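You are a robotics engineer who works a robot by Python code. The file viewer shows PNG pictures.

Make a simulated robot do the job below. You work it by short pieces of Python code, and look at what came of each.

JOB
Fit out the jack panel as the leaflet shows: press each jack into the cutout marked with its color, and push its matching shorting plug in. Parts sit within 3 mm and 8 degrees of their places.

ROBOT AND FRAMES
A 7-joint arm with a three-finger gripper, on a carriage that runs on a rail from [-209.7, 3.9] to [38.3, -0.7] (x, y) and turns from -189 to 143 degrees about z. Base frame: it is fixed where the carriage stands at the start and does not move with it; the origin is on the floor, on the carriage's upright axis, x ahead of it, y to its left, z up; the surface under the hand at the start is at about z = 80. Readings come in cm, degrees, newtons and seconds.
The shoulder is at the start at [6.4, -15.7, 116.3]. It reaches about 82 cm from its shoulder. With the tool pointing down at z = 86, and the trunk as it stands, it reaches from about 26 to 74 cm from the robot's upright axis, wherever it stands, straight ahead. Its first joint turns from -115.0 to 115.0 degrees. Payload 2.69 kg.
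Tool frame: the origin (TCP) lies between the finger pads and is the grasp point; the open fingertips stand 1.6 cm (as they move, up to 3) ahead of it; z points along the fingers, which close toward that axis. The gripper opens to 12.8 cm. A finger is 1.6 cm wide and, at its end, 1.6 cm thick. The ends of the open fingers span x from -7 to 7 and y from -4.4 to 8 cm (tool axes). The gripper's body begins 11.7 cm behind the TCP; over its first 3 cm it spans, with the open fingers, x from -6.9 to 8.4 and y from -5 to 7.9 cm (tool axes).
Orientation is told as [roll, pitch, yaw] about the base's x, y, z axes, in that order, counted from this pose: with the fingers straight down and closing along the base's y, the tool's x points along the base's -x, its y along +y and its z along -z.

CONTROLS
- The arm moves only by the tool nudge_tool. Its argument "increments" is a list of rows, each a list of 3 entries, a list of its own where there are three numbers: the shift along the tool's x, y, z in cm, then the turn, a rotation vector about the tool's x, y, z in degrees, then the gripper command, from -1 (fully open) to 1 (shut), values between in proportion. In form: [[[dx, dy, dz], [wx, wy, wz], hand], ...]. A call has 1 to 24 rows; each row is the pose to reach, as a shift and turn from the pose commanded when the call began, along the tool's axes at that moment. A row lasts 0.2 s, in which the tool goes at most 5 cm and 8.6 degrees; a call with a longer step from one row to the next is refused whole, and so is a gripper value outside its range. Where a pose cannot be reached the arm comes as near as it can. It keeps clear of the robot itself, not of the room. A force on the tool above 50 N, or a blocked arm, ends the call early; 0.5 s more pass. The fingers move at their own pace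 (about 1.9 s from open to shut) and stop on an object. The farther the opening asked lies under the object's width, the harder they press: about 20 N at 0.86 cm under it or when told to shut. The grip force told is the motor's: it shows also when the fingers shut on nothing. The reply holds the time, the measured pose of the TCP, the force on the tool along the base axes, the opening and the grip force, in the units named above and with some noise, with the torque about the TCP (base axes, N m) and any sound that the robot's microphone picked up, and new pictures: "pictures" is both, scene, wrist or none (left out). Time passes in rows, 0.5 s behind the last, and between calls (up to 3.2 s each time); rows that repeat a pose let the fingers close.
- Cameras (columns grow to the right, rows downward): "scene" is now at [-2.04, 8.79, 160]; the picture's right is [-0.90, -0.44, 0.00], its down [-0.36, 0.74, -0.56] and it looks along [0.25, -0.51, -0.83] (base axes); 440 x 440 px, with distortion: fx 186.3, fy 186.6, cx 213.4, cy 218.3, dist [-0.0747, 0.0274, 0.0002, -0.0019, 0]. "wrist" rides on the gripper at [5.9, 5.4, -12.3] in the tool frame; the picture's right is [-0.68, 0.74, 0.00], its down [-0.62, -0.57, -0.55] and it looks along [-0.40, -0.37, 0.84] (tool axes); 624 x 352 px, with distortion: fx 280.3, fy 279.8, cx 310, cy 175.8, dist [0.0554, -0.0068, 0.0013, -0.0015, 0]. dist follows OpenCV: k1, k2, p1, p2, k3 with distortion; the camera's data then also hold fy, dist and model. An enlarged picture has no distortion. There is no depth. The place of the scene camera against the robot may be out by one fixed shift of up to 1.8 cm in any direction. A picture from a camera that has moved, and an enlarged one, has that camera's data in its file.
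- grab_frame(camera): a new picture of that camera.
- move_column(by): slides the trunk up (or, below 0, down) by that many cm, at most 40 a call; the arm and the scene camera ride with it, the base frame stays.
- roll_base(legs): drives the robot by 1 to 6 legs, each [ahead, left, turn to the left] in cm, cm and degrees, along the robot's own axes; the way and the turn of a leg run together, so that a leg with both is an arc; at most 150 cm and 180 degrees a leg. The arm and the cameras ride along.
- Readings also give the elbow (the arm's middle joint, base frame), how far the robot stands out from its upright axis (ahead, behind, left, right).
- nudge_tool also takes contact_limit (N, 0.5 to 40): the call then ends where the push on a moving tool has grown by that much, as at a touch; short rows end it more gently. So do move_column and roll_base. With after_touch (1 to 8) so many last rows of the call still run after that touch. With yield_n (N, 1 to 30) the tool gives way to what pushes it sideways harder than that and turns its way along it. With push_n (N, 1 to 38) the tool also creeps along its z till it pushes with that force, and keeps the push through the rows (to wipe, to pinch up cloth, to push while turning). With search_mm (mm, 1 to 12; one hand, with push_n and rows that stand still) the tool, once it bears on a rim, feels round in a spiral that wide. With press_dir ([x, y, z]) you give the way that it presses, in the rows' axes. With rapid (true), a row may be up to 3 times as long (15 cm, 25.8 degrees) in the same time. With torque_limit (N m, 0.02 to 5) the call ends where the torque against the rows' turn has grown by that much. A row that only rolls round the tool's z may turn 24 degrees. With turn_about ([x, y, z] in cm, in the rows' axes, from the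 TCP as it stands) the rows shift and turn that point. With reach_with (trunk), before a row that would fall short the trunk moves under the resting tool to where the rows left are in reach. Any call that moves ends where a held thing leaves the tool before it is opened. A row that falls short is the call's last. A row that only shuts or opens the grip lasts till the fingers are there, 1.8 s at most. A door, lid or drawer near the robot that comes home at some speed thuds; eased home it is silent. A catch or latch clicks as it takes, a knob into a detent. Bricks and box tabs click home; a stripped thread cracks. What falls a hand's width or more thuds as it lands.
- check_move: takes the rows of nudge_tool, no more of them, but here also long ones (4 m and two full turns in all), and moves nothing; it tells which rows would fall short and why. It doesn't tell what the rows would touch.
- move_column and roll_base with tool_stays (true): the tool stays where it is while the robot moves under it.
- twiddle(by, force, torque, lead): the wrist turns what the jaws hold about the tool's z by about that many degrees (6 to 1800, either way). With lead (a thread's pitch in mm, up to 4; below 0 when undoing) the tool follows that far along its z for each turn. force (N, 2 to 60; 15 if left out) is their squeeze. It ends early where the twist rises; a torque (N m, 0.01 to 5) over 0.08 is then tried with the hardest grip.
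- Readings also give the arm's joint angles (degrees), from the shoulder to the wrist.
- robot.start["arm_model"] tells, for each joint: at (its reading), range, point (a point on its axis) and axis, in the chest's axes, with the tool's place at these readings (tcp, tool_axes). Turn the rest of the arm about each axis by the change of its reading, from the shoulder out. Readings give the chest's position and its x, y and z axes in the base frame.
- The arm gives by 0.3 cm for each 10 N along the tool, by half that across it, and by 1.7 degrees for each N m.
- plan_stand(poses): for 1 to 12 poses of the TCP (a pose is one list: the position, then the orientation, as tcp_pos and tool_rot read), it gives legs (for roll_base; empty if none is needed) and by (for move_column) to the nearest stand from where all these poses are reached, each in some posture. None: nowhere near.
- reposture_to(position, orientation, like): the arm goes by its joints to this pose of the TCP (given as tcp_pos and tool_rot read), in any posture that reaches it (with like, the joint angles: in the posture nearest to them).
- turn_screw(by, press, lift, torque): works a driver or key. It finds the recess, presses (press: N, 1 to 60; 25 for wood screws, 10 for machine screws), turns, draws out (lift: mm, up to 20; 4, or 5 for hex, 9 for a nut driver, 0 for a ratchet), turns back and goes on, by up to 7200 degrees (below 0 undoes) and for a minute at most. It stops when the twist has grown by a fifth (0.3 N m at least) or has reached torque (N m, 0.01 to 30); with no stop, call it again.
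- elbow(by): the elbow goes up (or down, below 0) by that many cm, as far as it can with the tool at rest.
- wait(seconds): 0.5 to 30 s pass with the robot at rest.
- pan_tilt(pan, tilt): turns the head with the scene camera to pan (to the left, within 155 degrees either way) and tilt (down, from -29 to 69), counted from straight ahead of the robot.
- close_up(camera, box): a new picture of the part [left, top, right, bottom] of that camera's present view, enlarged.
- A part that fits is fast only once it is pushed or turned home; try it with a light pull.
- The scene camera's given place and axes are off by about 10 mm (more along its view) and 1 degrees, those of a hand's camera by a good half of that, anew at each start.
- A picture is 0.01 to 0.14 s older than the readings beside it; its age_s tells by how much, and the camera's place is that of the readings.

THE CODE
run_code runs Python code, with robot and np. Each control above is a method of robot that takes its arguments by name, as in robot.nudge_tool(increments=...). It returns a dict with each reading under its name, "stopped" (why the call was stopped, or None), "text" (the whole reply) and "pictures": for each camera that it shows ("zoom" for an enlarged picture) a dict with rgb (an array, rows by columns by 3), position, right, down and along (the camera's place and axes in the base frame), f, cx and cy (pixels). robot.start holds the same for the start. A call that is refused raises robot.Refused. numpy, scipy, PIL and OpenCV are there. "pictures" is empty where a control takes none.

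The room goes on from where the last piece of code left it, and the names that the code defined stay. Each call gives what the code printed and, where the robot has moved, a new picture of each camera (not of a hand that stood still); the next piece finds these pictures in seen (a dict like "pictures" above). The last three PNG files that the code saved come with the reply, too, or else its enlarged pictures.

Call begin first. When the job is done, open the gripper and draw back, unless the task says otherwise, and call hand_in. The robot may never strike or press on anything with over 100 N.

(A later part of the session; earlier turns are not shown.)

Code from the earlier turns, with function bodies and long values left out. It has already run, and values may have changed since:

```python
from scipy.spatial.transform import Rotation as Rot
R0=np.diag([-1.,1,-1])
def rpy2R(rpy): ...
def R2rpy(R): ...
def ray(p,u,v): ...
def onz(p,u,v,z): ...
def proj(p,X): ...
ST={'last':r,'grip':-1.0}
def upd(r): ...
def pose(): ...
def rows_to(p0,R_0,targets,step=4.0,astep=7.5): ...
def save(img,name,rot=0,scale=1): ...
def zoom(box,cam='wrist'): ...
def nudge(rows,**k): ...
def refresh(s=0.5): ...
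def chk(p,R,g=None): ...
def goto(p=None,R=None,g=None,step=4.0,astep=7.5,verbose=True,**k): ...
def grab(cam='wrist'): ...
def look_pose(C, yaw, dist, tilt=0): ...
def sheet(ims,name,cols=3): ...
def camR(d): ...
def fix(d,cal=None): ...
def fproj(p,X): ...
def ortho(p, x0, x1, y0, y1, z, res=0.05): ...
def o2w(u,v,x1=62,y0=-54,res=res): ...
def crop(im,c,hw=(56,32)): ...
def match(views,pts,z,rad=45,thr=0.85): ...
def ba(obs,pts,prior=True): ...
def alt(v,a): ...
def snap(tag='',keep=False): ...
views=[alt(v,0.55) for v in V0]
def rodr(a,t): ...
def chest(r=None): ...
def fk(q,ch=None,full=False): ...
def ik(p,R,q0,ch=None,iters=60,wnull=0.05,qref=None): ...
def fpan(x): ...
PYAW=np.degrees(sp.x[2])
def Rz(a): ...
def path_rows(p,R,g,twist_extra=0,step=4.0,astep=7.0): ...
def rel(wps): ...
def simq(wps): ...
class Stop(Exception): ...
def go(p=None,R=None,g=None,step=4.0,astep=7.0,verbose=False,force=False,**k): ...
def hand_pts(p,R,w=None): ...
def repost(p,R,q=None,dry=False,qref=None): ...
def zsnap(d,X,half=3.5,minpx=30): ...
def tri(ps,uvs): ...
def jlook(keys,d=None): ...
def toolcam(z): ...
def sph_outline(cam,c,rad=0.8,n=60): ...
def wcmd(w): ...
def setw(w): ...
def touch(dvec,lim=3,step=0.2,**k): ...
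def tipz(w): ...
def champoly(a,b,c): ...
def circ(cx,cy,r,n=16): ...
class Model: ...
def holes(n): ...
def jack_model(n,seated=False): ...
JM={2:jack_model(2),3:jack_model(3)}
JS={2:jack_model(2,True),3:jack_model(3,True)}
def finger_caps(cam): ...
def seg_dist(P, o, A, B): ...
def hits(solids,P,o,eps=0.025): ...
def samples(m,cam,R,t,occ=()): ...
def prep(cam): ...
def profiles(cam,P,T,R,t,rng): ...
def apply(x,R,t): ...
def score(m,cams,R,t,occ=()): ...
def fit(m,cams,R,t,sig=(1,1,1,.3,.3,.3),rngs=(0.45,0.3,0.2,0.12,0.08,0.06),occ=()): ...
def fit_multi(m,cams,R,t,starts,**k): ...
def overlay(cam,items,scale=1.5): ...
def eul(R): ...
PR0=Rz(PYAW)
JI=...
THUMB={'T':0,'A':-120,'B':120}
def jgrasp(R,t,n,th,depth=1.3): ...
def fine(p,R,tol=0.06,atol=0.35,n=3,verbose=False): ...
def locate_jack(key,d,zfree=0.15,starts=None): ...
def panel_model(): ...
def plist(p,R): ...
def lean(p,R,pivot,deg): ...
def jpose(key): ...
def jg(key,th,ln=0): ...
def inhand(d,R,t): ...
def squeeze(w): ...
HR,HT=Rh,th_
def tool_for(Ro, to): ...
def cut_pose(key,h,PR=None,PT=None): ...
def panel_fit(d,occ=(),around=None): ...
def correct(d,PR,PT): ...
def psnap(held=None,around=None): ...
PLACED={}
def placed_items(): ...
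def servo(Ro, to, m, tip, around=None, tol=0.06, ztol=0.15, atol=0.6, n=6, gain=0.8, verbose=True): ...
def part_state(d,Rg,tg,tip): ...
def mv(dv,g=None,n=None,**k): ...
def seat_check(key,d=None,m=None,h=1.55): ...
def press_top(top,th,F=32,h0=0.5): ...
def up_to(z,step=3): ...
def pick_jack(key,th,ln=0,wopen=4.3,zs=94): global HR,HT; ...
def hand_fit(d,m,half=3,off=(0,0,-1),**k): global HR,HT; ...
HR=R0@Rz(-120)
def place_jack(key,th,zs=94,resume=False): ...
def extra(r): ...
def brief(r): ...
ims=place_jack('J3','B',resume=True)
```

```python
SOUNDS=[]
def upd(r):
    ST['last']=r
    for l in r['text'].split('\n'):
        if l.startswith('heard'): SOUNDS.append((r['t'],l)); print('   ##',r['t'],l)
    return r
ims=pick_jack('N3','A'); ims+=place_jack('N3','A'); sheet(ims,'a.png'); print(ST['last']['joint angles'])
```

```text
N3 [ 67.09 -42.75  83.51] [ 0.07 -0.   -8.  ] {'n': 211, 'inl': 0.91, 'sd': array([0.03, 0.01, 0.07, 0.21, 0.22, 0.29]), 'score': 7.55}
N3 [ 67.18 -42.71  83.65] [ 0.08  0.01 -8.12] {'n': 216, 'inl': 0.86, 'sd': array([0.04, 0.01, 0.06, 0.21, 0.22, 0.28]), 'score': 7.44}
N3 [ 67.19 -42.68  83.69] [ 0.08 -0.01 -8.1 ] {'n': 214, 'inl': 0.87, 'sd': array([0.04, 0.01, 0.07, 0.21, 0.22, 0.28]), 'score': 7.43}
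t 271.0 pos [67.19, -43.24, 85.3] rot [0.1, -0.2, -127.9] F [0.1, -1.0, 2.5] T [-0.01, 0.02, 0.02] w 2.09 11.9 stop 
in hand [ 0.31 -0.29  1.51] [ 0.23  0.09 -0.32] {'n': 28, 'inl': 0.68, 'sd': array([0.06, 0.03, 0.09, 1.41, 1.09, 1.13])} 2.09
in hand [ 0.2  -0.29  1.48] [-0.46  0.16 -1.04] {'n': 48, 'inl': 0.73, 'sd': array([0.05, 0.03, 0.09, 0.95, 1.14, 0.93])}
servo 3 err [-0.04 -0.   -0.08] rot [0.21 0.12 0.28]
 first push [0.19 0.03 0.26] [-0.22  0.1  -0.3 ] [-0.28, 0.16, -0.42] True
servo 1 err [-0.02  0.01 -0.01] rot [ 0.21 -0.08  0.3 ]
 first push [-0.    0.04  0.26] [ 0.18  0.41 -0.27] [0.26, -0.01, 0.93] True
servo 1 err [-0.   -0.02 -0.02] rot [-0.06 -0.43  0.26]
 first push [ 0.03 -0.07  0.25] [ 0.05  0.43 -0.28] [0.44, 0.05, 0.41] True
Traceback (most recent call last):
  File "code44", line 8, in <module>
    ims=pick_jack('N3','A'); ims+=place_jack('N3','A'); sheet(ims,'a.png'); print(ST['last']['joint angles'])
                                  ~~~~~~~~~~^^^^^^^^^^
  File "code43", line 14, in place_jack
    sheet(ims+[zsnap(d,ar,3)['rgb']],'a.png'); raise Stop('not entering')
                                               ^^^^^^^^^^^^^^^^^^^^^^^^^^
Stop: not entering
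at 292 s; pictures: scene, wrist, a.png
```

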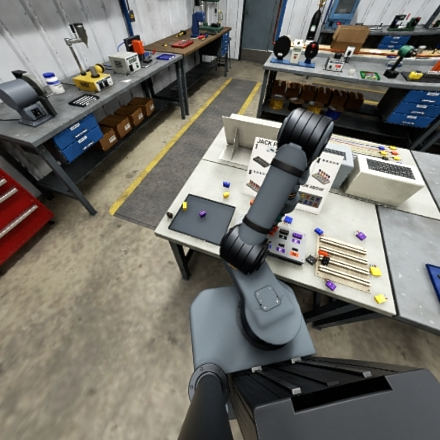

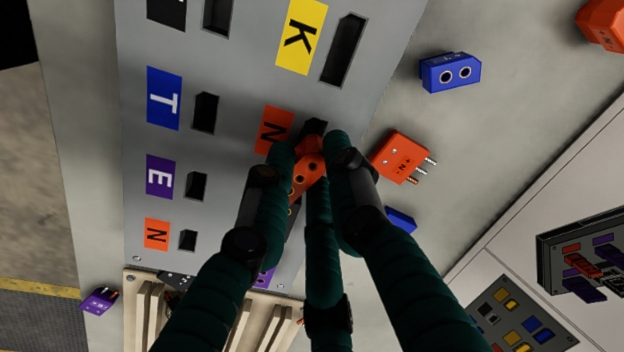

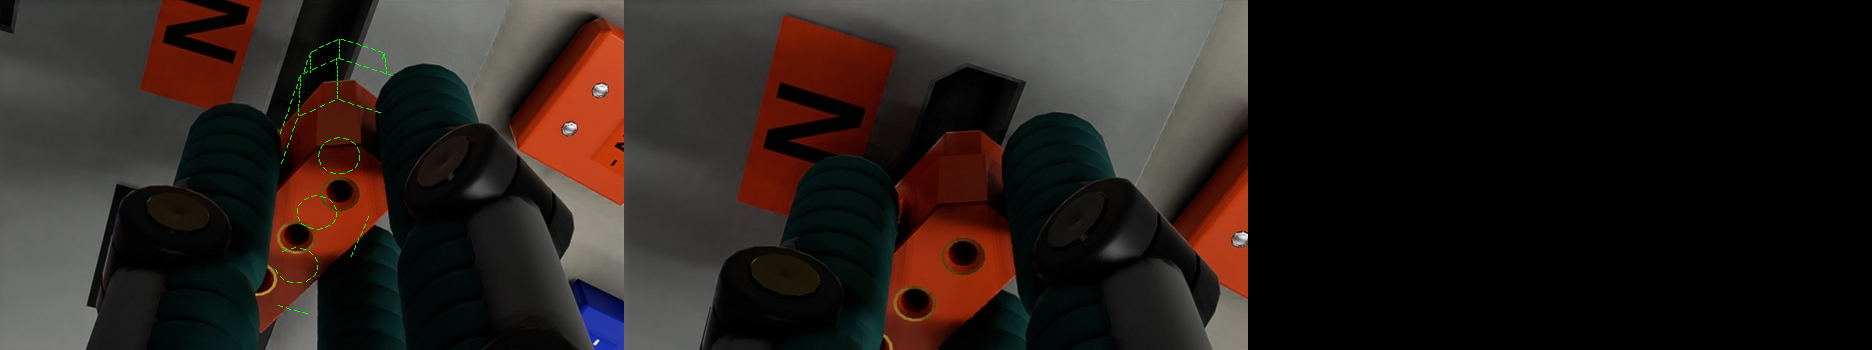

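```python
mv([0,0,1.5]); r=squeeze(1.2); brief(r)
d=psnap(JM[3],cut_pose('N3',0)[1]); Ro,to=d['Rt']@HR,d['pt']+d['Rt']@HT; c=zsnap(d,to-[0,0,1],3)
hs=[onz(c,*uv,to[2]) for uv in []]
starts=[[a,b,0,0,0,np.radians(y)] for a in (-.9,-.6,-.3,0) for b in (-.3,0,.3) for y in (-30,-22,-15,15,22,30)]
R1,t1,info=fit_multi(JM[3],[c],Ro,to,starts,sig=(.3,.3,.1,.04,.04,.1),rngs=(0.3,0.2,0.1,0.07))
print(t1-to,eul(R1),info); save(overlay(c,[(JM[3],R1,t1)],2),'a.png')
```

```text
t 292.8 pos [41.35, -47.58, 90.65] rot [-0.6, 0.5, -120.4] F [0.5, 0.8, -0.9] T [0.0, -0.02, -0.03] w 2.09 19.0 stop 
[-0.6   0.19 -0.01] [ -0.03   0.6  -23.96] {'n': 108, 'inl': 0.81, 'sd': array([0.05, 0.02, 0.08, 0.64, 0.77, 0.7 ]), 'score': 7.19}
at 293 s; pictures: scene, wrist, a.png
```

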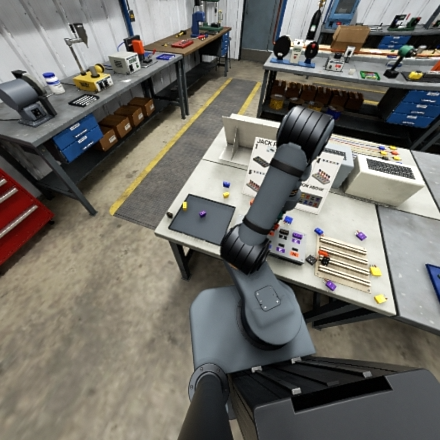

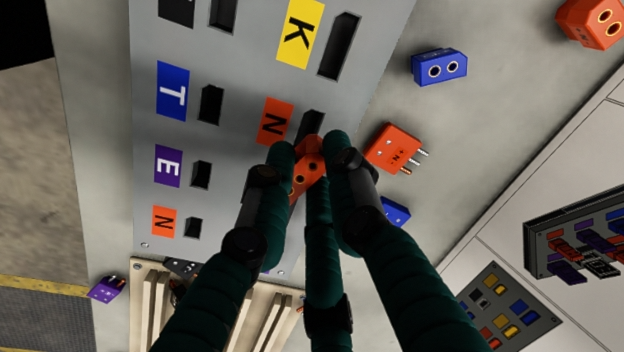

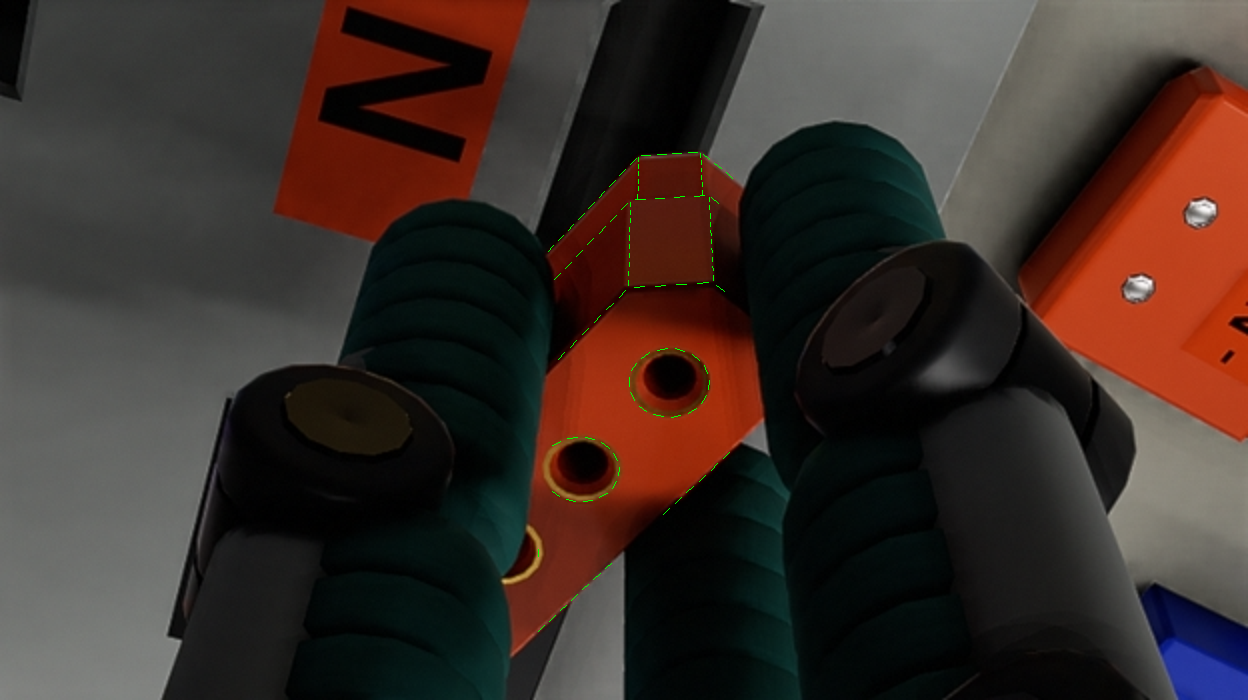

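```python
cp=c['position']; t0=cp+(t1-cp)*((cp[2]-(to[2]-0.27))/(cp[2]-t1[2]))
R1,t1,info=fit(JM[3],[c],R1,t0,sig=(.3,.3,.015,.02,.02,.05),rngs=(0.15,0.1,0.07)); print(t1-to,eul(R1),info)
HR,HT=inhand(d,R1,t1); print(HT)
im0=overlay(c,[(JM[3],R1,t1)],1)
def hand_fit(d,m,half=3,off=(0,0,-1),**k):
    global HR,HT
    Ro,to=d['Rt']@HR,d['pt']+d['Rt']@HT; c=zsnap(d,to+Ro@np.array(off),half)
    k.setdefault('sig',(.15,.15,.015,.02,.02,.03)); k.setdefault('rngs',(0.25,0.15,0.1,0.07,0.06))
    Ro,to,info=fit(m,[c],Ro,to,**k); HR,HT=inhand(d,Ro,to); return Ro,to,info,c
p,R=tool_for(*cut_pose('N3',2.93+1.5)); go(p,R)
ims=[im0]+place_jack('N3','A',resume=True); sheet(ims,'a.png',2)
```

```text
[-0.75  0.13 -0.27] [  0.42   0.34 -23.24] {'n': 107, 'inl': 0.87, 'sd': array([0.02, 0.01, 0.01, 0.57, 0.65, 0.61])}
[-0.07 -1.    1.76]
servo 1 err [ 0.03  0.   -0.05] rot [0.08 0.36 0.04]
 first push [-0.02 -0.04 -0.41] [-0.18 -0.14  0.03] [-1.27, -0.28, 3.71] False
   ## 302.5 heard: snap
 second push [-0.02 -0.04 -0.07] [-0.25 -0.16  0.02] [0.16, 1.04, 18.58] False
t 312.7 pos [41.33, -47.39, 88.35] rot [0.2, -0.2, -121.2] F [-0.1, -1.2, 0.8] T [0.07, -0.02, 0.0] w 0.36 0.8 stop stopped in row 17: the force on the tool changed by as much as was ask
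N3 offset [ 0.01 -0.02  0.05] [ 1.32 -1.11 -0.99] {'n': 189, 'inl': 0.94, 'sd': array([0.02, 0.01, 0.05, 0.56, 0.69, 0.3 ])}
at 315 s; pictures: scene, wrist, a.png
```

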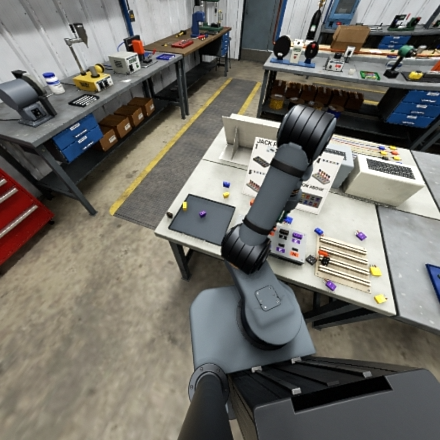

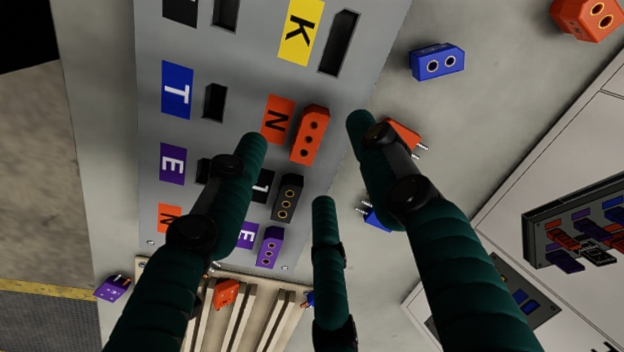

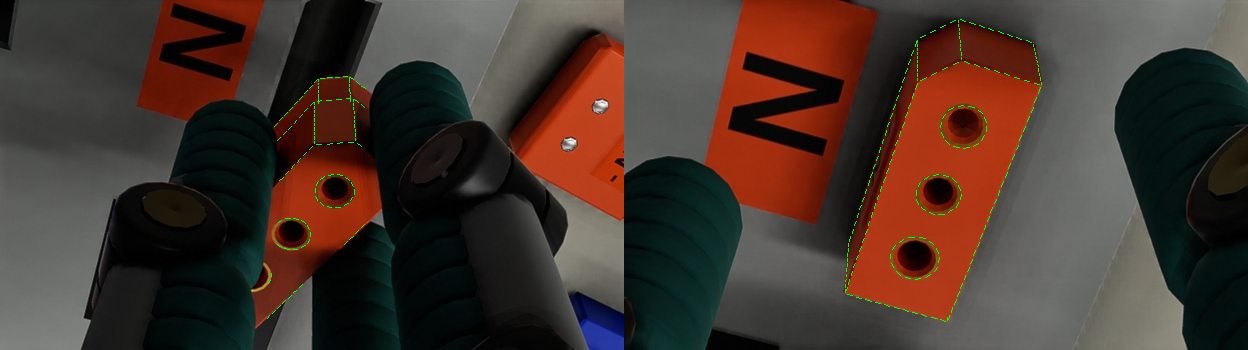

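```python
f_=fix(views[12]); print('leaflet bottom corners',onz(f_,176,317,80.2),onz(f_,420,321,80.2))
ENDF={'T':-90,'A':150,'B':30}
THUMB.update({'eT':-90,'eA':150,'eB':30})
def jgrasp(R,t,n,th,depth=1.3):
    yaw=np.degrees(np.arctan2(R[1,0],R[0,0]))
    if th[0]=='e': return t+Rz(yaw)@[1.0 if n==3 else 0.9,0,0]+[0,0,-depth+tipz(2.1)],rpy2R([0,0,yaw+THUMB[th]])
    wc=2.7 if n==3 else 2.6; off=wc/2-0.815
    return t-Rz(yaw)@[0,off,0]+[0,0,-depth+tipz(wc)],rpy2R([0,0,yaw+THUMB[th]])
for k_ in ['E2','K3']: JI[k_]=(*JI[k_][:2],83.47,JI[k_][3])
def locate_jack(key,d,zfree=0.015,starts=None):
    n=int(key[1]); x,y,z,yaw=JI[key]; c=zsnap(d,[x,y,z-1],3.0)
    starts=starts or [[0,0,0,0,0,0]]+[[a,b,0,0,0,0] for a,b in [(.4,0),(-.4,0),(0,.4),(0,-.4),(.8,0),(-.8,0),(0,.8),(0,-.8)]]+[[0,0,0,0,0,.15],[0,0,0,0,0,-.15]]
    R,t,info=fit_multi(JM[n],[c],Rz(yaw),[x,y,z],starts,sig=(1,1,zfree,.004,.004,.3))
    print(key,t,eul(R),{k:v for k,v in info.items() if k!='sd'}); JI[key]=(t[0],t[1],z,eul(R)[2]); return R,t,overlay(c,[(JM[n],R,t)],1.0)
def hover_jack(key,th,ln=0,zs=94):
    up_to(zs); p,R=jg(key,th,ln); z=R[:,2]
    go(p-z*(zs-p[2]),R,g=wcmd(5.5)); go(p-3.5*z,R)
    d=snap(); return locate_jack(key,d)[2]
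def pick_jack(key,th,ln=0,wopen=4.0,zs=94):
    global HR,HT
    n=int(key[1]); p,R=jg(key,th,ln); z=R[:,2]; ST['grip']=wcmd(wopen); d=fine(p-1.8*z,R,tol=0.15,atol=0.8,n=2)
    r=touch(p-d['pt'],4,0.3)
    if r['stopped']: brief(r); raise Stop('touched on the way down')
    for i in range(4):
        d=snap(); Rj,tj,im1=locate_jack(key,d,starts=[[0]*6]); p,R=jg(key,th,ln); e=p-d['pt']; rv=Rot.from_matrix(d['Rt'].T@R).as_rotvec(degrees=True)
        if np.abs(Rj.T@e).max()<0.11 or i==3: break
        nudge([[list(map(float,d['Rt'].T@e*0.9)),list(map(float,rv*(np.abs(rv).max()>0.8))),ST['grip']]]*2)
    r=squeeze(1.1); brief(r)
    HR,HT=inhand(d,Rj,tj)
    mv([0,0,1.5],n=3); mv([0,0,2.0])
    d=snap(); Ro,to,info,c=hand_fit(d,JM[n],sig=(.2,.2,.02,.1 if ln else .03,.1 if ln else .03,.06)); print('in hand',HT,eul(Rz(-THUMB[th]).T@R0@HR),info,ST['last']['grip_width'])
    up_to(zs)
    return [im1,overlay(c,[(JM[n],Ro,to)],1.0)]
def press_top(top,th,F=32,h0=0.5):
    # use the finger layout nearest to the present yaw
    yaw=R2rpy(pose()[1])[2]; best=min([(abs((PYAW+a-yaw+180)%360-180),a) for a in range(0,360,60)])[1]
    R=rpy2R([0,0,PYAW+best]); p=np.array(top)+PR0@[0,-0.23 if best%120==0 else 0.23,0]+[0,0,tipz(0.45)]
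    setw(0.5); go(p+[0,0,h0],R,step=1.5); d=fine(p+[0,0,h0],R,tol=0.15,atol=1,n=1)
    r=touch([0,0,-2.3],F,0.1); brief(r)
    return r
im=hover_jack('K3','eT'); save(im,'a.png',scale=1.5)
```

```text
leaflet bottom corners [ 17.95 -67.26  80.2 ] [ 60.39 -68.1   80.2 ]
K3 [ 85.   -47.4   83.47] [ -0.01   0.03 -68.46] {'n': 224, 'inl': 0.95, 'score': 6.99}
at 320 s; pictures: scene, wrist, a.png
```

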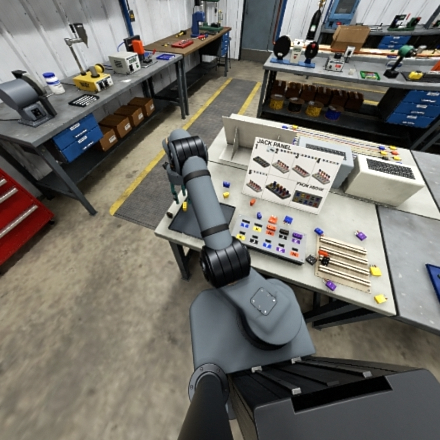

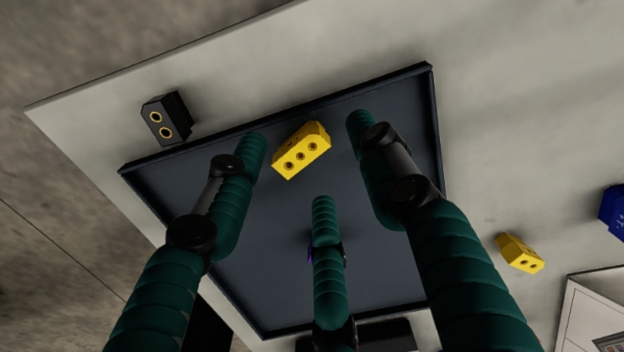

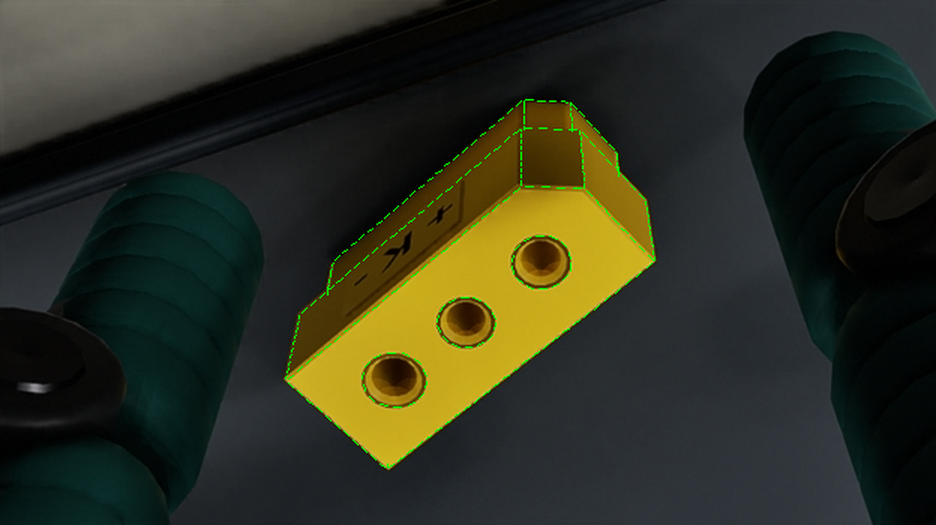

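```python
ims=pick_jack('K3','eT'); sheet(ims,'a.png',2)
```

```text
K3 [ 84.99 -47.47  83.47] [  0.01  -0.02 -68.17] {'n': 207, 'inl': 0.92, 'score': 6.82}
K3 [ 85.03 -47.4   83.47] [  0.02  -0.01 -68.2 ] {'n': 199, 'inl': 0.89, 'score': 6.64}
t 327.4 pos [85.43, -48.14, 85.11] rot [0.0, -0.4, -158.5] F [-0.4, -0.3, 0.5] T [0.05, 0.02, 0.01] w 2.04 19.8 stop 
in hand [-0.16 -0.99  1.61] [0.7  0.27 0.89] {'n': 32, 'inl': 0.81, 'sd': array([0.04, 0.05, 0.02, 1.29, 1.13, 1.87])} 2.03
at 331 s; pictures: scene, wrist, a.png
```

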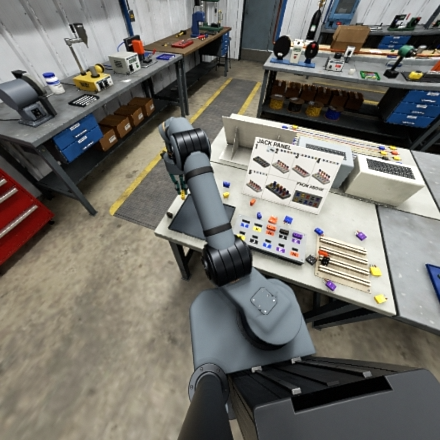

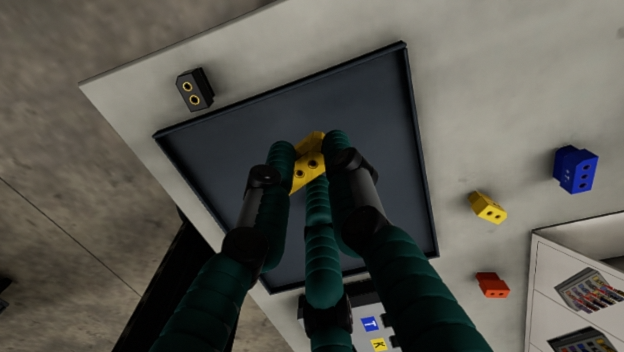

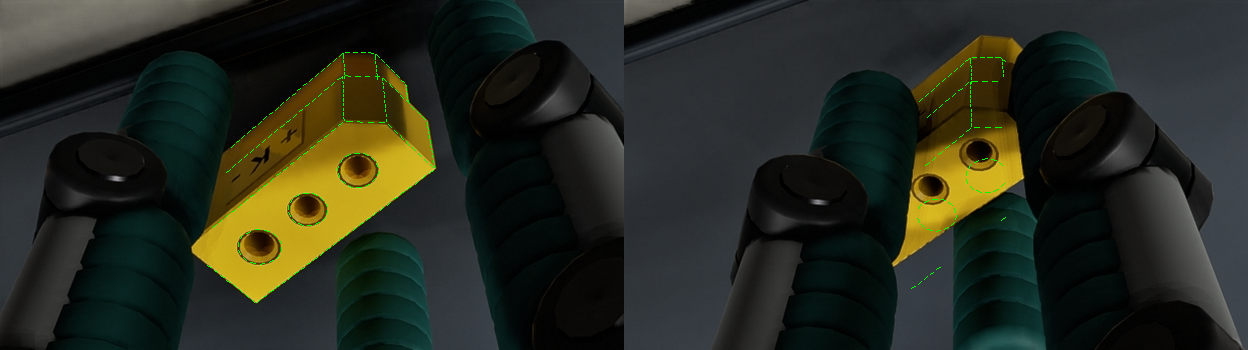

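```python
def hand_search(d,m,half=3,off=(0,0,-1),span=0.35,yaws=(0,),sig=(.3,.3,.02,.05,.05,.08),zs=(0,),c=None):
    global HR,HT
    Ro,to=d['Rt']@HR,d['pt']+d['Rt']@HT; c=c or zsnap(d,to+Ro@np.array(off),half)
    starts=[[a,b,z_,0,0,np.radians(y)] for a in (-span,0,span) for b in (-span,0,span) for y in yaws for z_ in zs]
    R1,t1,info=fit_multi(m,[c],Ro,to,starts,sig=sig,rngs=(0.25,0.15,0.1,0.07)); HR,HT=inhand(d,R1,t1)
    return R1,t1,info,c
H0=(HR.copy(),HT.copy())
d=snap(); Ro,to,info,c=hand_search(d,JM[3]); print(HT,eul(Rz(90).T@R0@HR),info); im1=overlay(c,[(JM[3],Ro,to)],1.5)
H1=(HR.copy(),HT.copy())
Ro,to,info=fit(JM[3],[c],Ro,to,sig=(1,1,1,.2,.2,.2),rngs=(.1,.07,.06,.06)); print(inhand(d,Ro,to)[1],eul(Rz(90).T@R0@inhand(d,Ro,to)[0]),info)
sheet([im1,overlay(c,[(JM[3],Ro,to)],1.5)],'a.png',2)
```

```text
[ 0.31 -0.8   1.61] [-2.51 -3.31 -1.92] {'n': 97, 'inl': 0.73, 'sd': array([0.02, 0.02, 0.02, 0.9 , 0.75, 1.  ]), 'score': 6.49}
[ 0.13 -0.94  1.99] [-2.78 -5.24  0.06] {'n': 93, 'inl': 0.92, 'sd': array([0.11, 0.03, 0.18, 0.89, 0.68, 0.98])}
at 331 s; pictures: scene, wrist, a.png
```

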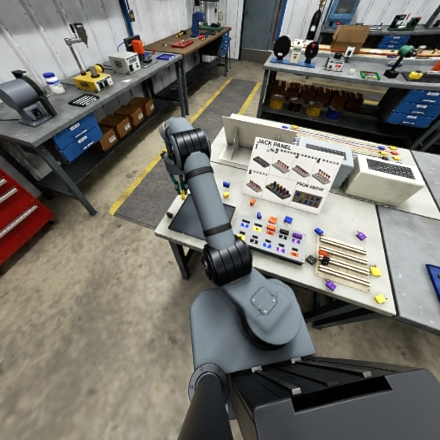

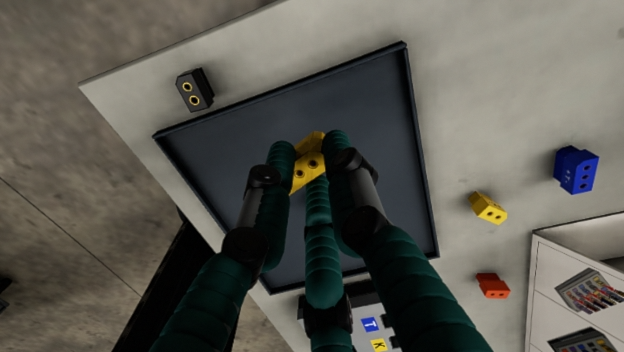

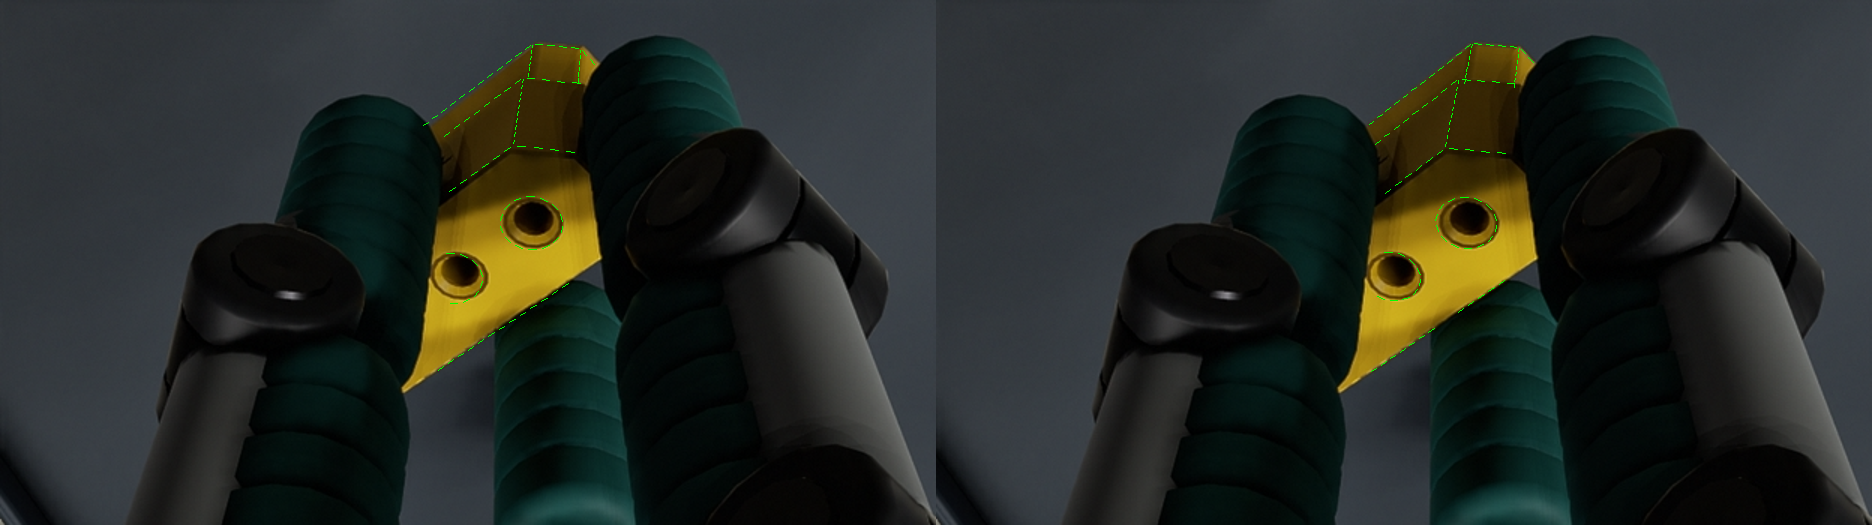

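```python
HT=np.array([0.05,-1.0,2.15]); HR=inhand(d,Ro,to)[0]
Ro,to,info,c=hand_fit(d,JM[3],sig=(.05,1,1,.1,.1,.1)); print(HT,eul(Rz(90).T@R0@HR),info); ims=[overlay(c,[(JM[3],Ro,to)],1)]
p,R=tool_for(Rz(-68),np.array([82.5,-48,83.47+0.8])); go(p,R,step=2)
d=snap(); Ro,to,info,c=hand_fit(d,JM[3],sig=(.05,1,1,.1,.1,.1)); print(HT,eul(Rz(90).T@R0@HR),info,to,eul(Ro)); ims.append(overlay(c,[(JM[3],Ro,to)],1))
r=touch([0,0,-1.5],2,0.1); brief(r)
d=snap(); Ro,to,info,c=hand_fit(d,JM[3],sig=(.05,1,1,.1,.1,.1)); print(HT,eul(Rz(90).T@R0@HR),info,to,eul(Ro)); ims.append(overlay(c,[(JM[3],Ro,to)],1))
sheet(ims,'a.png')
```

```text
[ 0.03 -0.98  2.14] [-1.92 -5.47  0.06] {'n': 92, 'inl': 0.77, 'sd': array([0.05, 0.02, 0.08, 0.87, 0.6 , 0.88])}
[ 0.02 -0.99  2.16] [-1.53 -5.7   0.22] {'n': 94, 'inl': 0.95, 'sd': array([0.05, 0.03, 0.08, 0.82, 0.62, 0.82])} [ 82.49 -48.07  84.08] [  0.67  -0.5  -67.85]
t 335.3 pos [82.81, -49.01, 85.61] rot [-5.2, 2.2, -158.1] F [0.0, -0.7, 0.6] T [0.0, 0.0, 0.0] w 2.03 19.7 stop stopped in row 8: the force on the tool changed by as much as was aske
[ 0.02 -1.    2.18] [-1.6  -5.17  0.53] {'n': 93, 'inl': 0.92, 'sd': array([0.05, 0.03, 0.08, 0.89, 0.67, 0.83])} [ 82.55 -47.88  83.56] [  0.72   0.09 -67.58]
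at 336 s; pictures: scene, wrist, a.png
```

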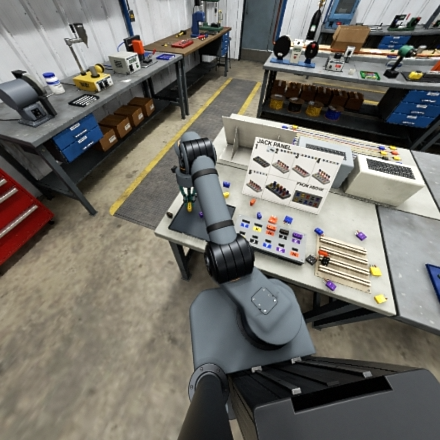

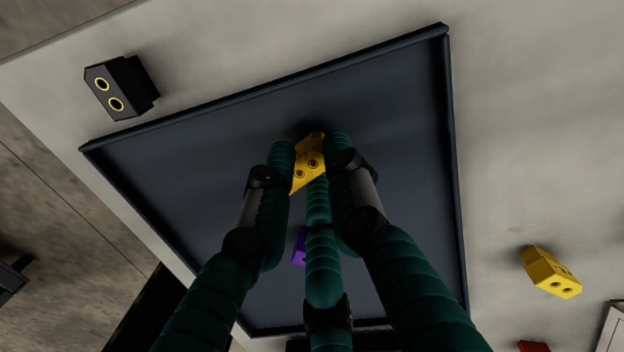

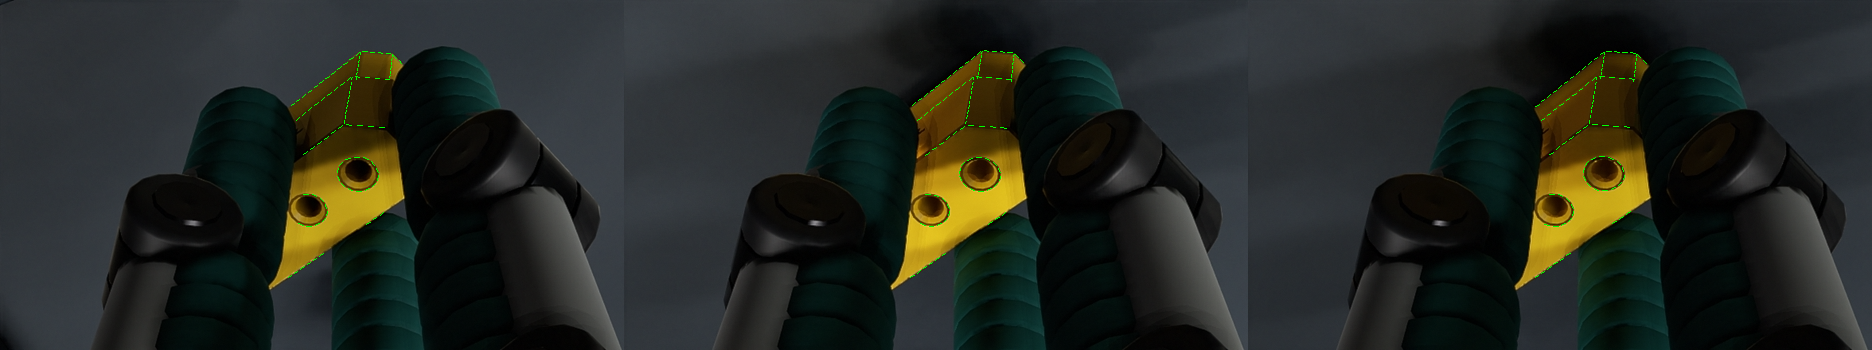

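```python
setw(2.6); setw(4.0); mv([0,0,2.5])
JI['K3']=(82.55,-47.9,83.47,-67.6)
d=snap(); Rj,tj,im=locate_jack('K3',d); ims=[im]
p,R=jg('K3','eT'); d=fine(p+[0,0,1.8],R,tol=0.15,atol=0.8,n=2); r=touch(p-d['pt'],4,0.3); brief(r)
d=fine(p,R,tol=0.1,atol=0.8,n=2); Rj,tj,im=locate_jack('K3',d); HR,HT=inhand(d,Rj,tj); print('before',HT,eul(Rz(90).T@R0@HR)); ims.append(im)
for act in ['w2.4','w1.8','w1.1','l0.3','l0.5','l2']:
    if act[0]=='w': r=squeeze(float(act[1:]))
    else: r=mv([0,0,float(act[1:])],n=3)
    d=snap(); Ro,to,info,c=hand_fit(d,JM[3],sig=(.05,.3,.3,.1,.1,.1),rngs=(.35,.25,.15,.1,.07)); print(act,r['grip_width'],r['grip_force'],ST['last']['mean force'],HT,eul(Rz(90).T@R0@HR),info['inl'],to); ims.append(overlay(c,[(JM[3],Ro,to)],1))
sheet(ims,'a.png')
```

```text
K3 [ 82.55 -47.8   83.47] [  0.01   0.01 -67.69] {'n': 211, 'inl': 0.87, 'score': 6.96}
t 342.8 pos [83.18, -48.91, 84.98] rot [-0.3, -0.1, -157.7] F [0.3, -0.1, 0.2] T [-0.03, 0.01, 0.03] w 4.06 0.1 stop 
K3 [ 82.57 -47.81  83.47] [  0.02  -0.02 -67.74] {'n': 201, 'inl': 0.91, 'score': 6.83}
before [-0.02 -0.9   1.53] [ 0.19  0.35 -0.1 ]
w2.4 2.45 0.0 [-0.24, -0.22, 0.02] [-0.01 -0.92  1.53] [-0.21 -0.31  0.49] 0.86 [ 82.63 -47.84  83.42]
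w1.8 2.11 7.2 [-0.25, -0.15, -0.11] [-0.02 -0.91  1.48] [-0.24  0.3   0.45] 0.88 [ 82.63 -47.85  83.46]
w1.1 2.05 18.9 [-0.35, -0.01, -0.08] [-0.02 -0.91  1.48] [-0.2   0.35  0.66] 0.91 [ 82.62 -47.85  83.46]
l0.3 2.05 18.3 [0.23, -0.12, -0.1] [-0.03 -0.92  1.49] [-0.1  -0.13  0.97] 0.94 [ 82.47 -47.73  83.77]
l0.5 2.05 18.6 [-0.04, 0.12, -0.06] [-0.03 -0.93  1.5 ] [-0.05 -0.15  1.  ] 0.9 [ 82.39 -47.68  84.23]
l2 2.05 19.1 [0.29, -0.14, 0.23] [-0.03 -0.92  1.5 ] [-0.1   0.34  0.51] 0.87 [ 82.39 -47.73  86.29]
at 353 s; pictures: scene, wrist, a.png
```

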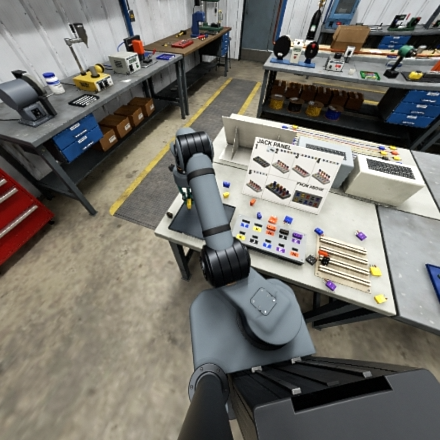

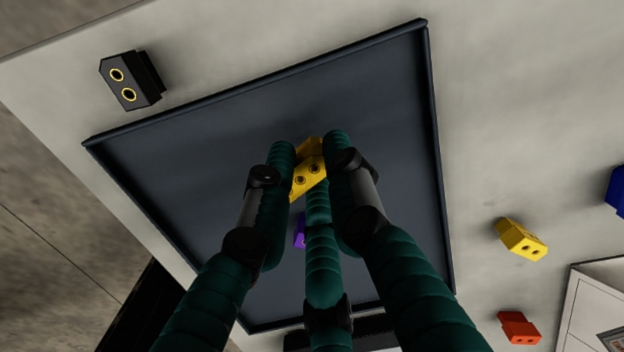

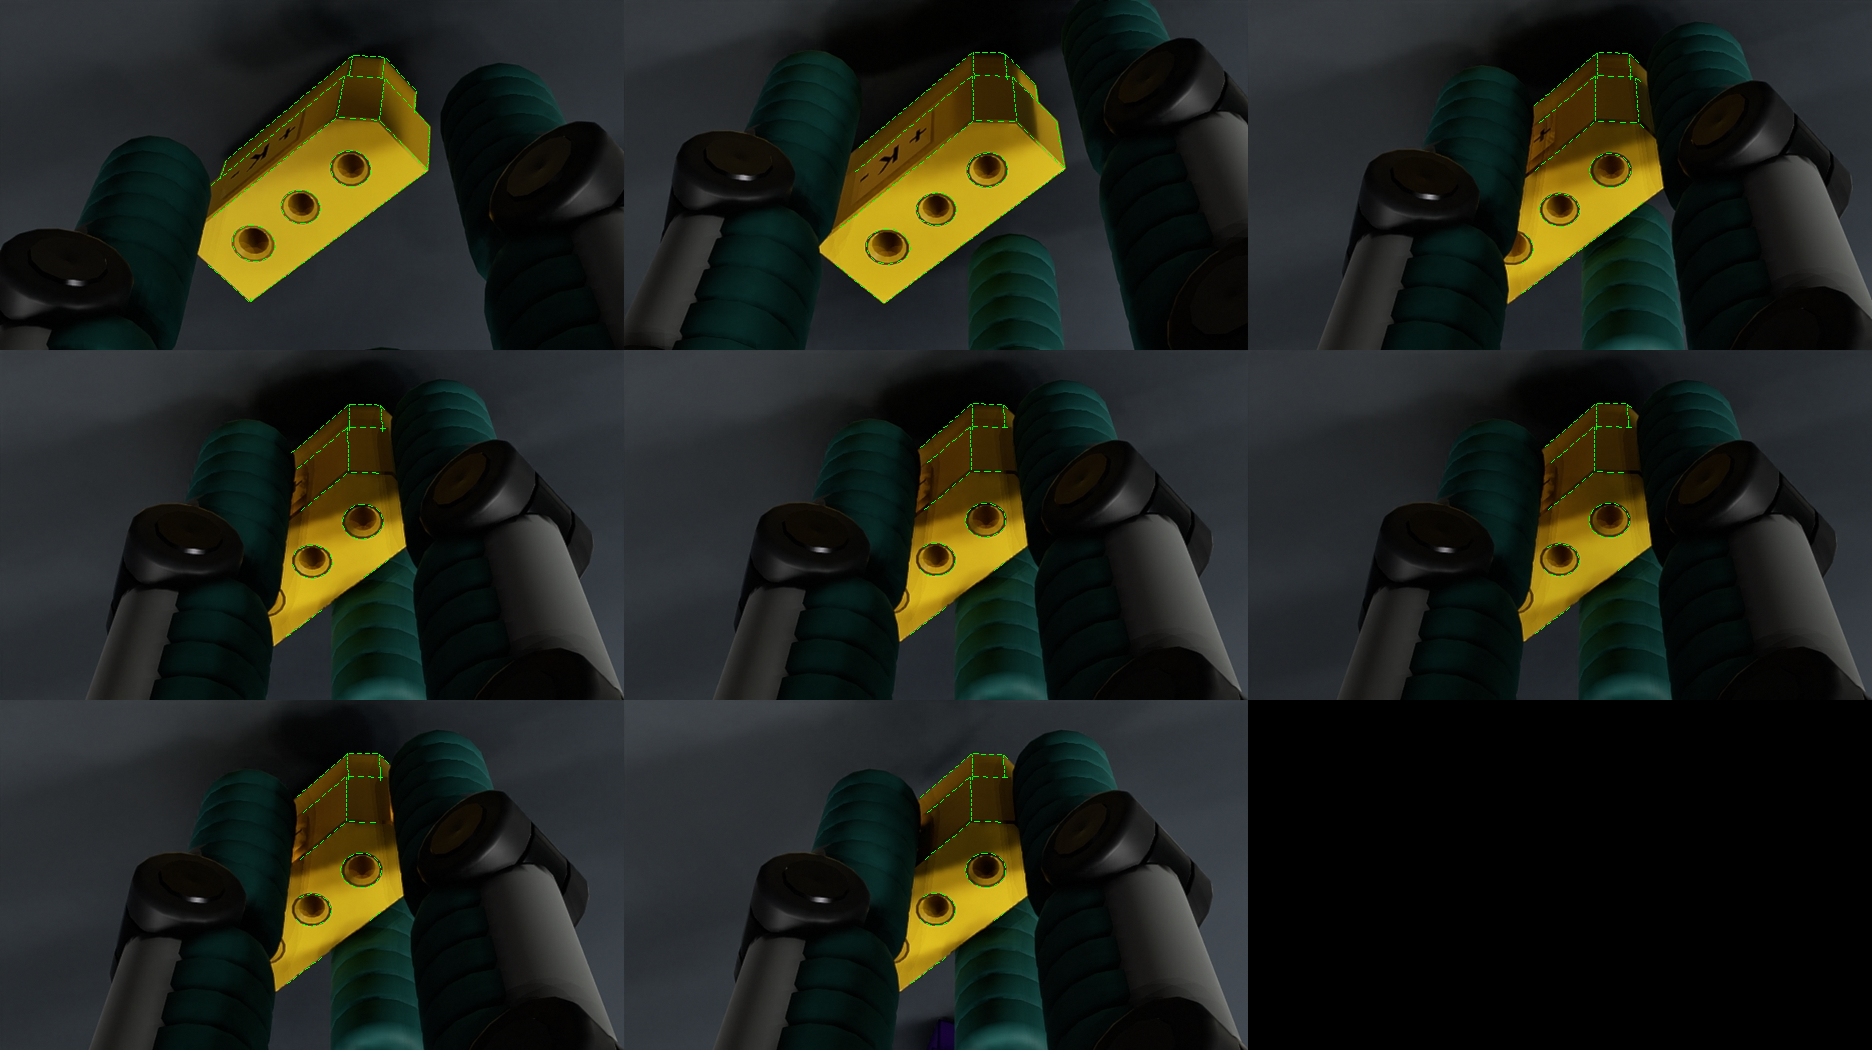

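```python
def pick_jack(key,th,ln=0,wopen=4.0,zs=94):
    global HR,HT
    n=int(key[1]); p,R=jg(key,th,ln); z=R[:,2]; ST['grip']=wcmd(wopen); d=fine(p-1.8*z,R,tol=0.15,atol=0.8,n=2)
    r=touch(p-d['pt'],4,0.3)
    if r['stopped']: brief(r); raise Stop('touched on the way down')
    for i in range(4):
        d=snap(); Rj,tj,im1=locate_jack(key,d,starts=[[0]*6]); p,R=jg(key,th,ln); e=p-d['pt']; rv=Rot.from_matrix(d['Rt'].T@R).as_rotvec(degrees=True)
        if np.abs(Rj.T@e).max()<0.11 or i==3: break
        nudge([[list(map(float,d['Rt'].T@e*0.9)),list(map(float,rv*(np.abs(rv).max()>0.8))),ST['grip']]]*2)
    HR,HT=inhand(d,Rj,tj); ims=[im1]; print('before',HT,eul(Rz(-THUMB[th]).T@R0@HR))
    wc=2.1 if th[0]=='e' else 2.65
    for acts in [[('w',wc+0.4),('w',wc-0.3)],[('w',wc-1.0)],[('l',0.3),('l',0.6),('l',2.2)]]:
        for a,v in acts: r=squeeze(v) if a=='w' else mv([0,0,v],n=3)
        d=snap(); Ro,to,info,c=hand_fit(d,JM[n],sig=(.1,.1,.06,.08,.08,.08),rngs=(.35,.25,.15,.1,.07)); print(' ',r['grip_width'],r['grip_force'],HT,eul(Rz(-THUMB[th]).T@R0@HR),info['n'],info['inl'])
    ims.append(overlay(c,[(JM[n],Ro,to)],1.0))
    if info['inl']<0.7 or info['n']<55 or abs(r['grip_width']-wc)>0.15: sheet(ims,'a.png'); raise Stop('check the grip')
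    up_to(zs)
    return ims
up_to(94); ims=place_jack('K3','eT'); ims.append(hover_jack('T3','eT',9)); sheet(ims,'a.png'); print(ST['last']['joint angles'])
for ln in [6,7,8,9]:
    p,R=jg('T3','eT',ln); print(ln,chk(p,R)['text'][:60])
```

```text
in hand [-0.03 -0.93  1.5 ] [0.23 0.57 0.69] {'n': 78, 'inl': 0.96, 'sd': array([0.02, 0.02, 0.01, 0.55, 0.74, 0.76])}
servo 3 err [ 0.04 -0.   -0.01] rot [-0.38 -0.19 -0.19]
 first push [-0.03 -0.   -0.44] [0.06 0.34 0.28] [-0.48, -1.75, 4.94] False
   ## 367.8 heard: snap
 second push [ 0.02 -0.02 -0.03] [0.08 0.34 0.2 ] [0.31, 0.49, 18.79] False
t 378.7 pos [47.11, -47.67, 88.34] rot [0.0, -0.3, -121.3] F [-0.4, -0.7, 4.2] T [-0.06, -0.03, 0.02] w 0.41 0.5 stop stopped in row 20: the force on the tool changed by as much as was ask
K3 offset [ 0.01 -0.02  0.06] [ 1.2  -1.02 -0.1 ] {'n': 188, 'inl': 0.97, 'sd': array([0.02, 0.01, 0.05, 0.56, 0.68, 0.29])}
T3 [ 69.65 -70.16  83.03] [-0.05  0.01 -1.23] {'n': 237, 'inl': 0.96, 'score': 7.18}
[-3.9, 9.2, 64.9, 49.5, -18.0, 65.9, 4.0]
6 every row is in reach
7 every row is in reach
8 every row is in reach
9 every row is in reach
at 385 s; pictures: scene, wrist, a.png
```

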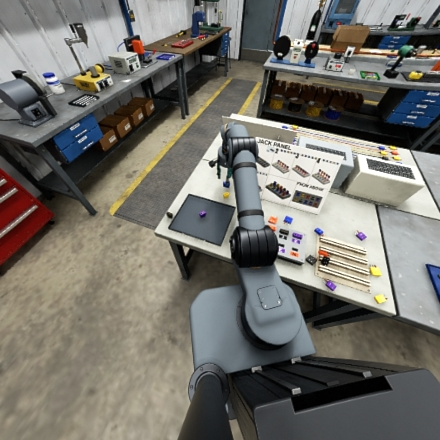

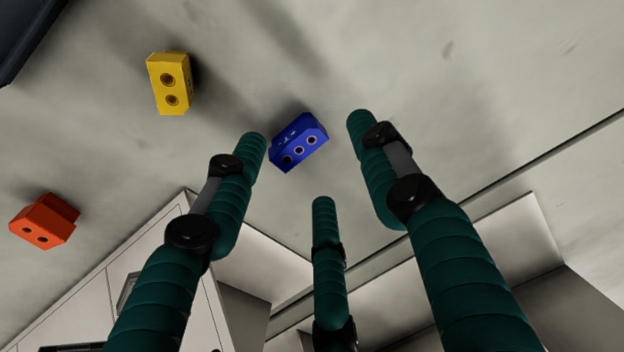

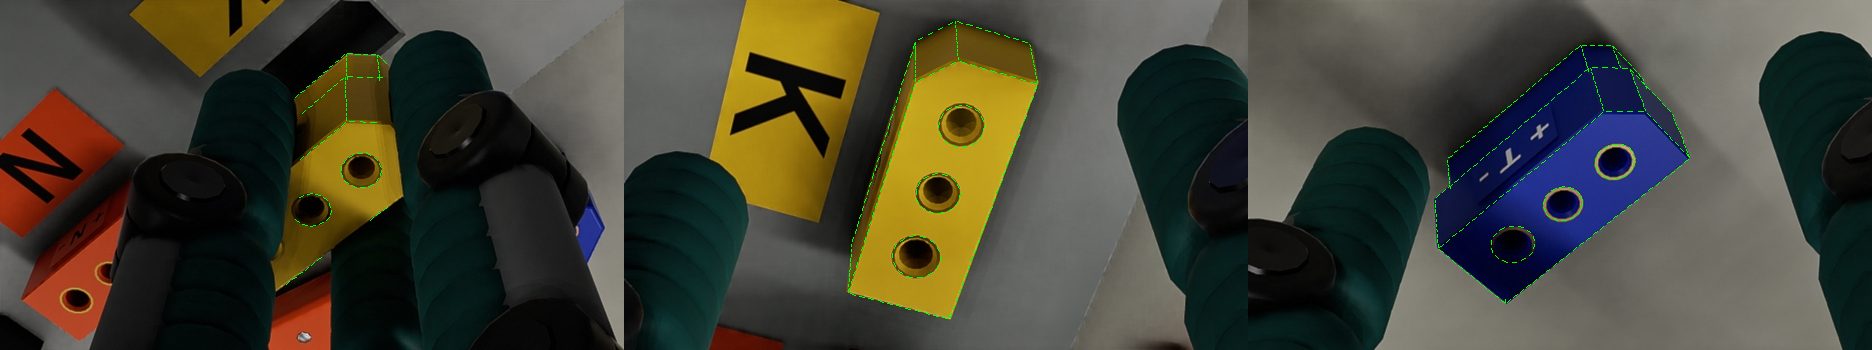

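```python
p,R=jg('T3','eT',7); go(p-3*R[:,2],R); ims=pick_jack('T3','eT',7); sheet(ims,'a.png',2)
```

```text
T3 [ 69.74 -70.22  83.03] [-0.04  0.01 -0.96] {'n': 199, 'inl': 0.84, 'score': 6.94}
before [ 0.03 -1.    1.47] [6.11 3.08 0.23]
  2.08 5.8 [-0.03 -0.97  1.47] [ 0.03  2.05 -0.83] 90 0.86
  2.05 18.6 [-0.03 -0.96  1.47] [-0.04  2.43 -0.96] 88 0.83
  2.05 18.7 [-0.05 -0.96  1.47] [ 0.08  2.56 -0.91] 86 0.85
at 398 s; pictures: scene, wrist, a.png
```

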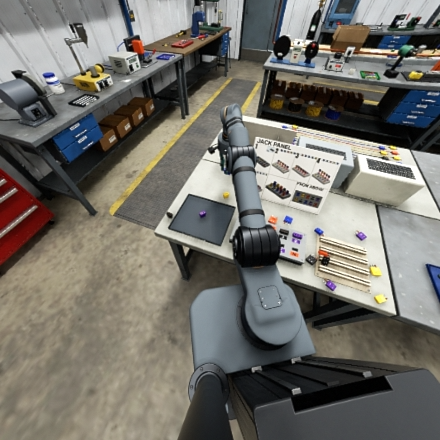

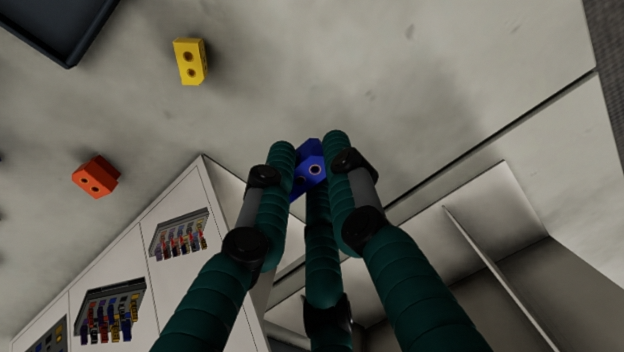

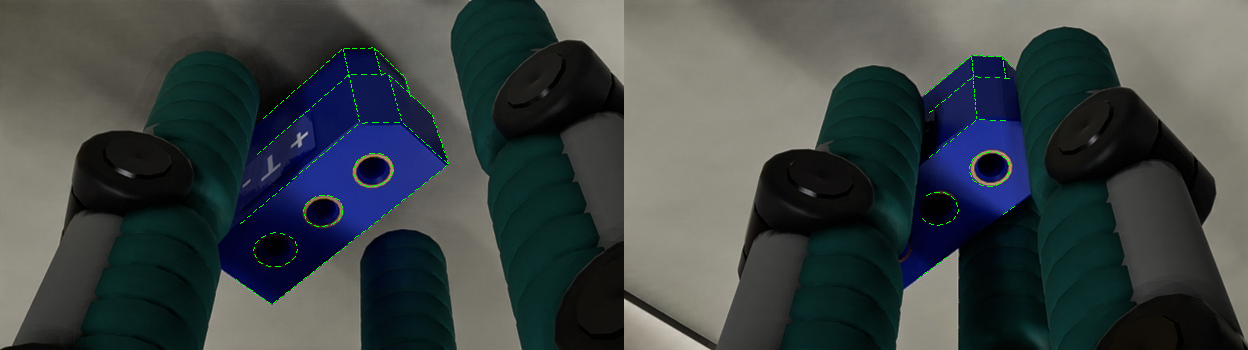

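```python
ims=place_jack('T3','eT'); ims.append(hover_jack('N2','eT')); sheet(ims,'a.png'); print(ST['last']['joint angles'])
```

```text
in hand [-0.02 -0.96  1.47] [ 0.32  2.54 -0.2 ] {'n': 80, 'inl': 0.93, 'sd': array([0.02, 0.02, 0.01, 0.54, 0.7 , 0.8 ])}
servo 3 err [-0.04 -0.02  0.06] rot [-0.15 -0.01 -0.56]
 first push [-0.02  0.01 -0.35] [-0.24  0.25  0.5 ] [-2.3, -2.32, 4.9] False
   ## 413.0 heard: snap
 second push [ 0.02 -0.    0.01] [-0.28  0.38  0.51] [-0.82, 0.85, 2.68] True
t 422.9 pos [53.14, -47.23, 88.28] rot [-0.3, -0.1, -61.2] F [-0.8, 0.1, 4.6] T [0.06, -0.04, 0.01] w 0.35 0.1 stop stopped in row 19: the force on the tool changed by as much as was ask
T3 offset [ 0.03 -0.01  0.02] [ 1.14 -0.48  0.77] {'n': 193, 'inl': 0.94, 'sd': array([0.01, 0.02, 0.05, 0.63, 0.66, 0.43])}
N2 [ 52.63 -62.16  83.03] [-0.02 -0.   69.42] {'n': 200, 'inl': 0.92, 'score': 7.37}
[-27.2, 56.5, 53.3, 70.3, -17.6, 66.0, -90.7]
at 429 s; pictures: scene, wrist, a.png
```

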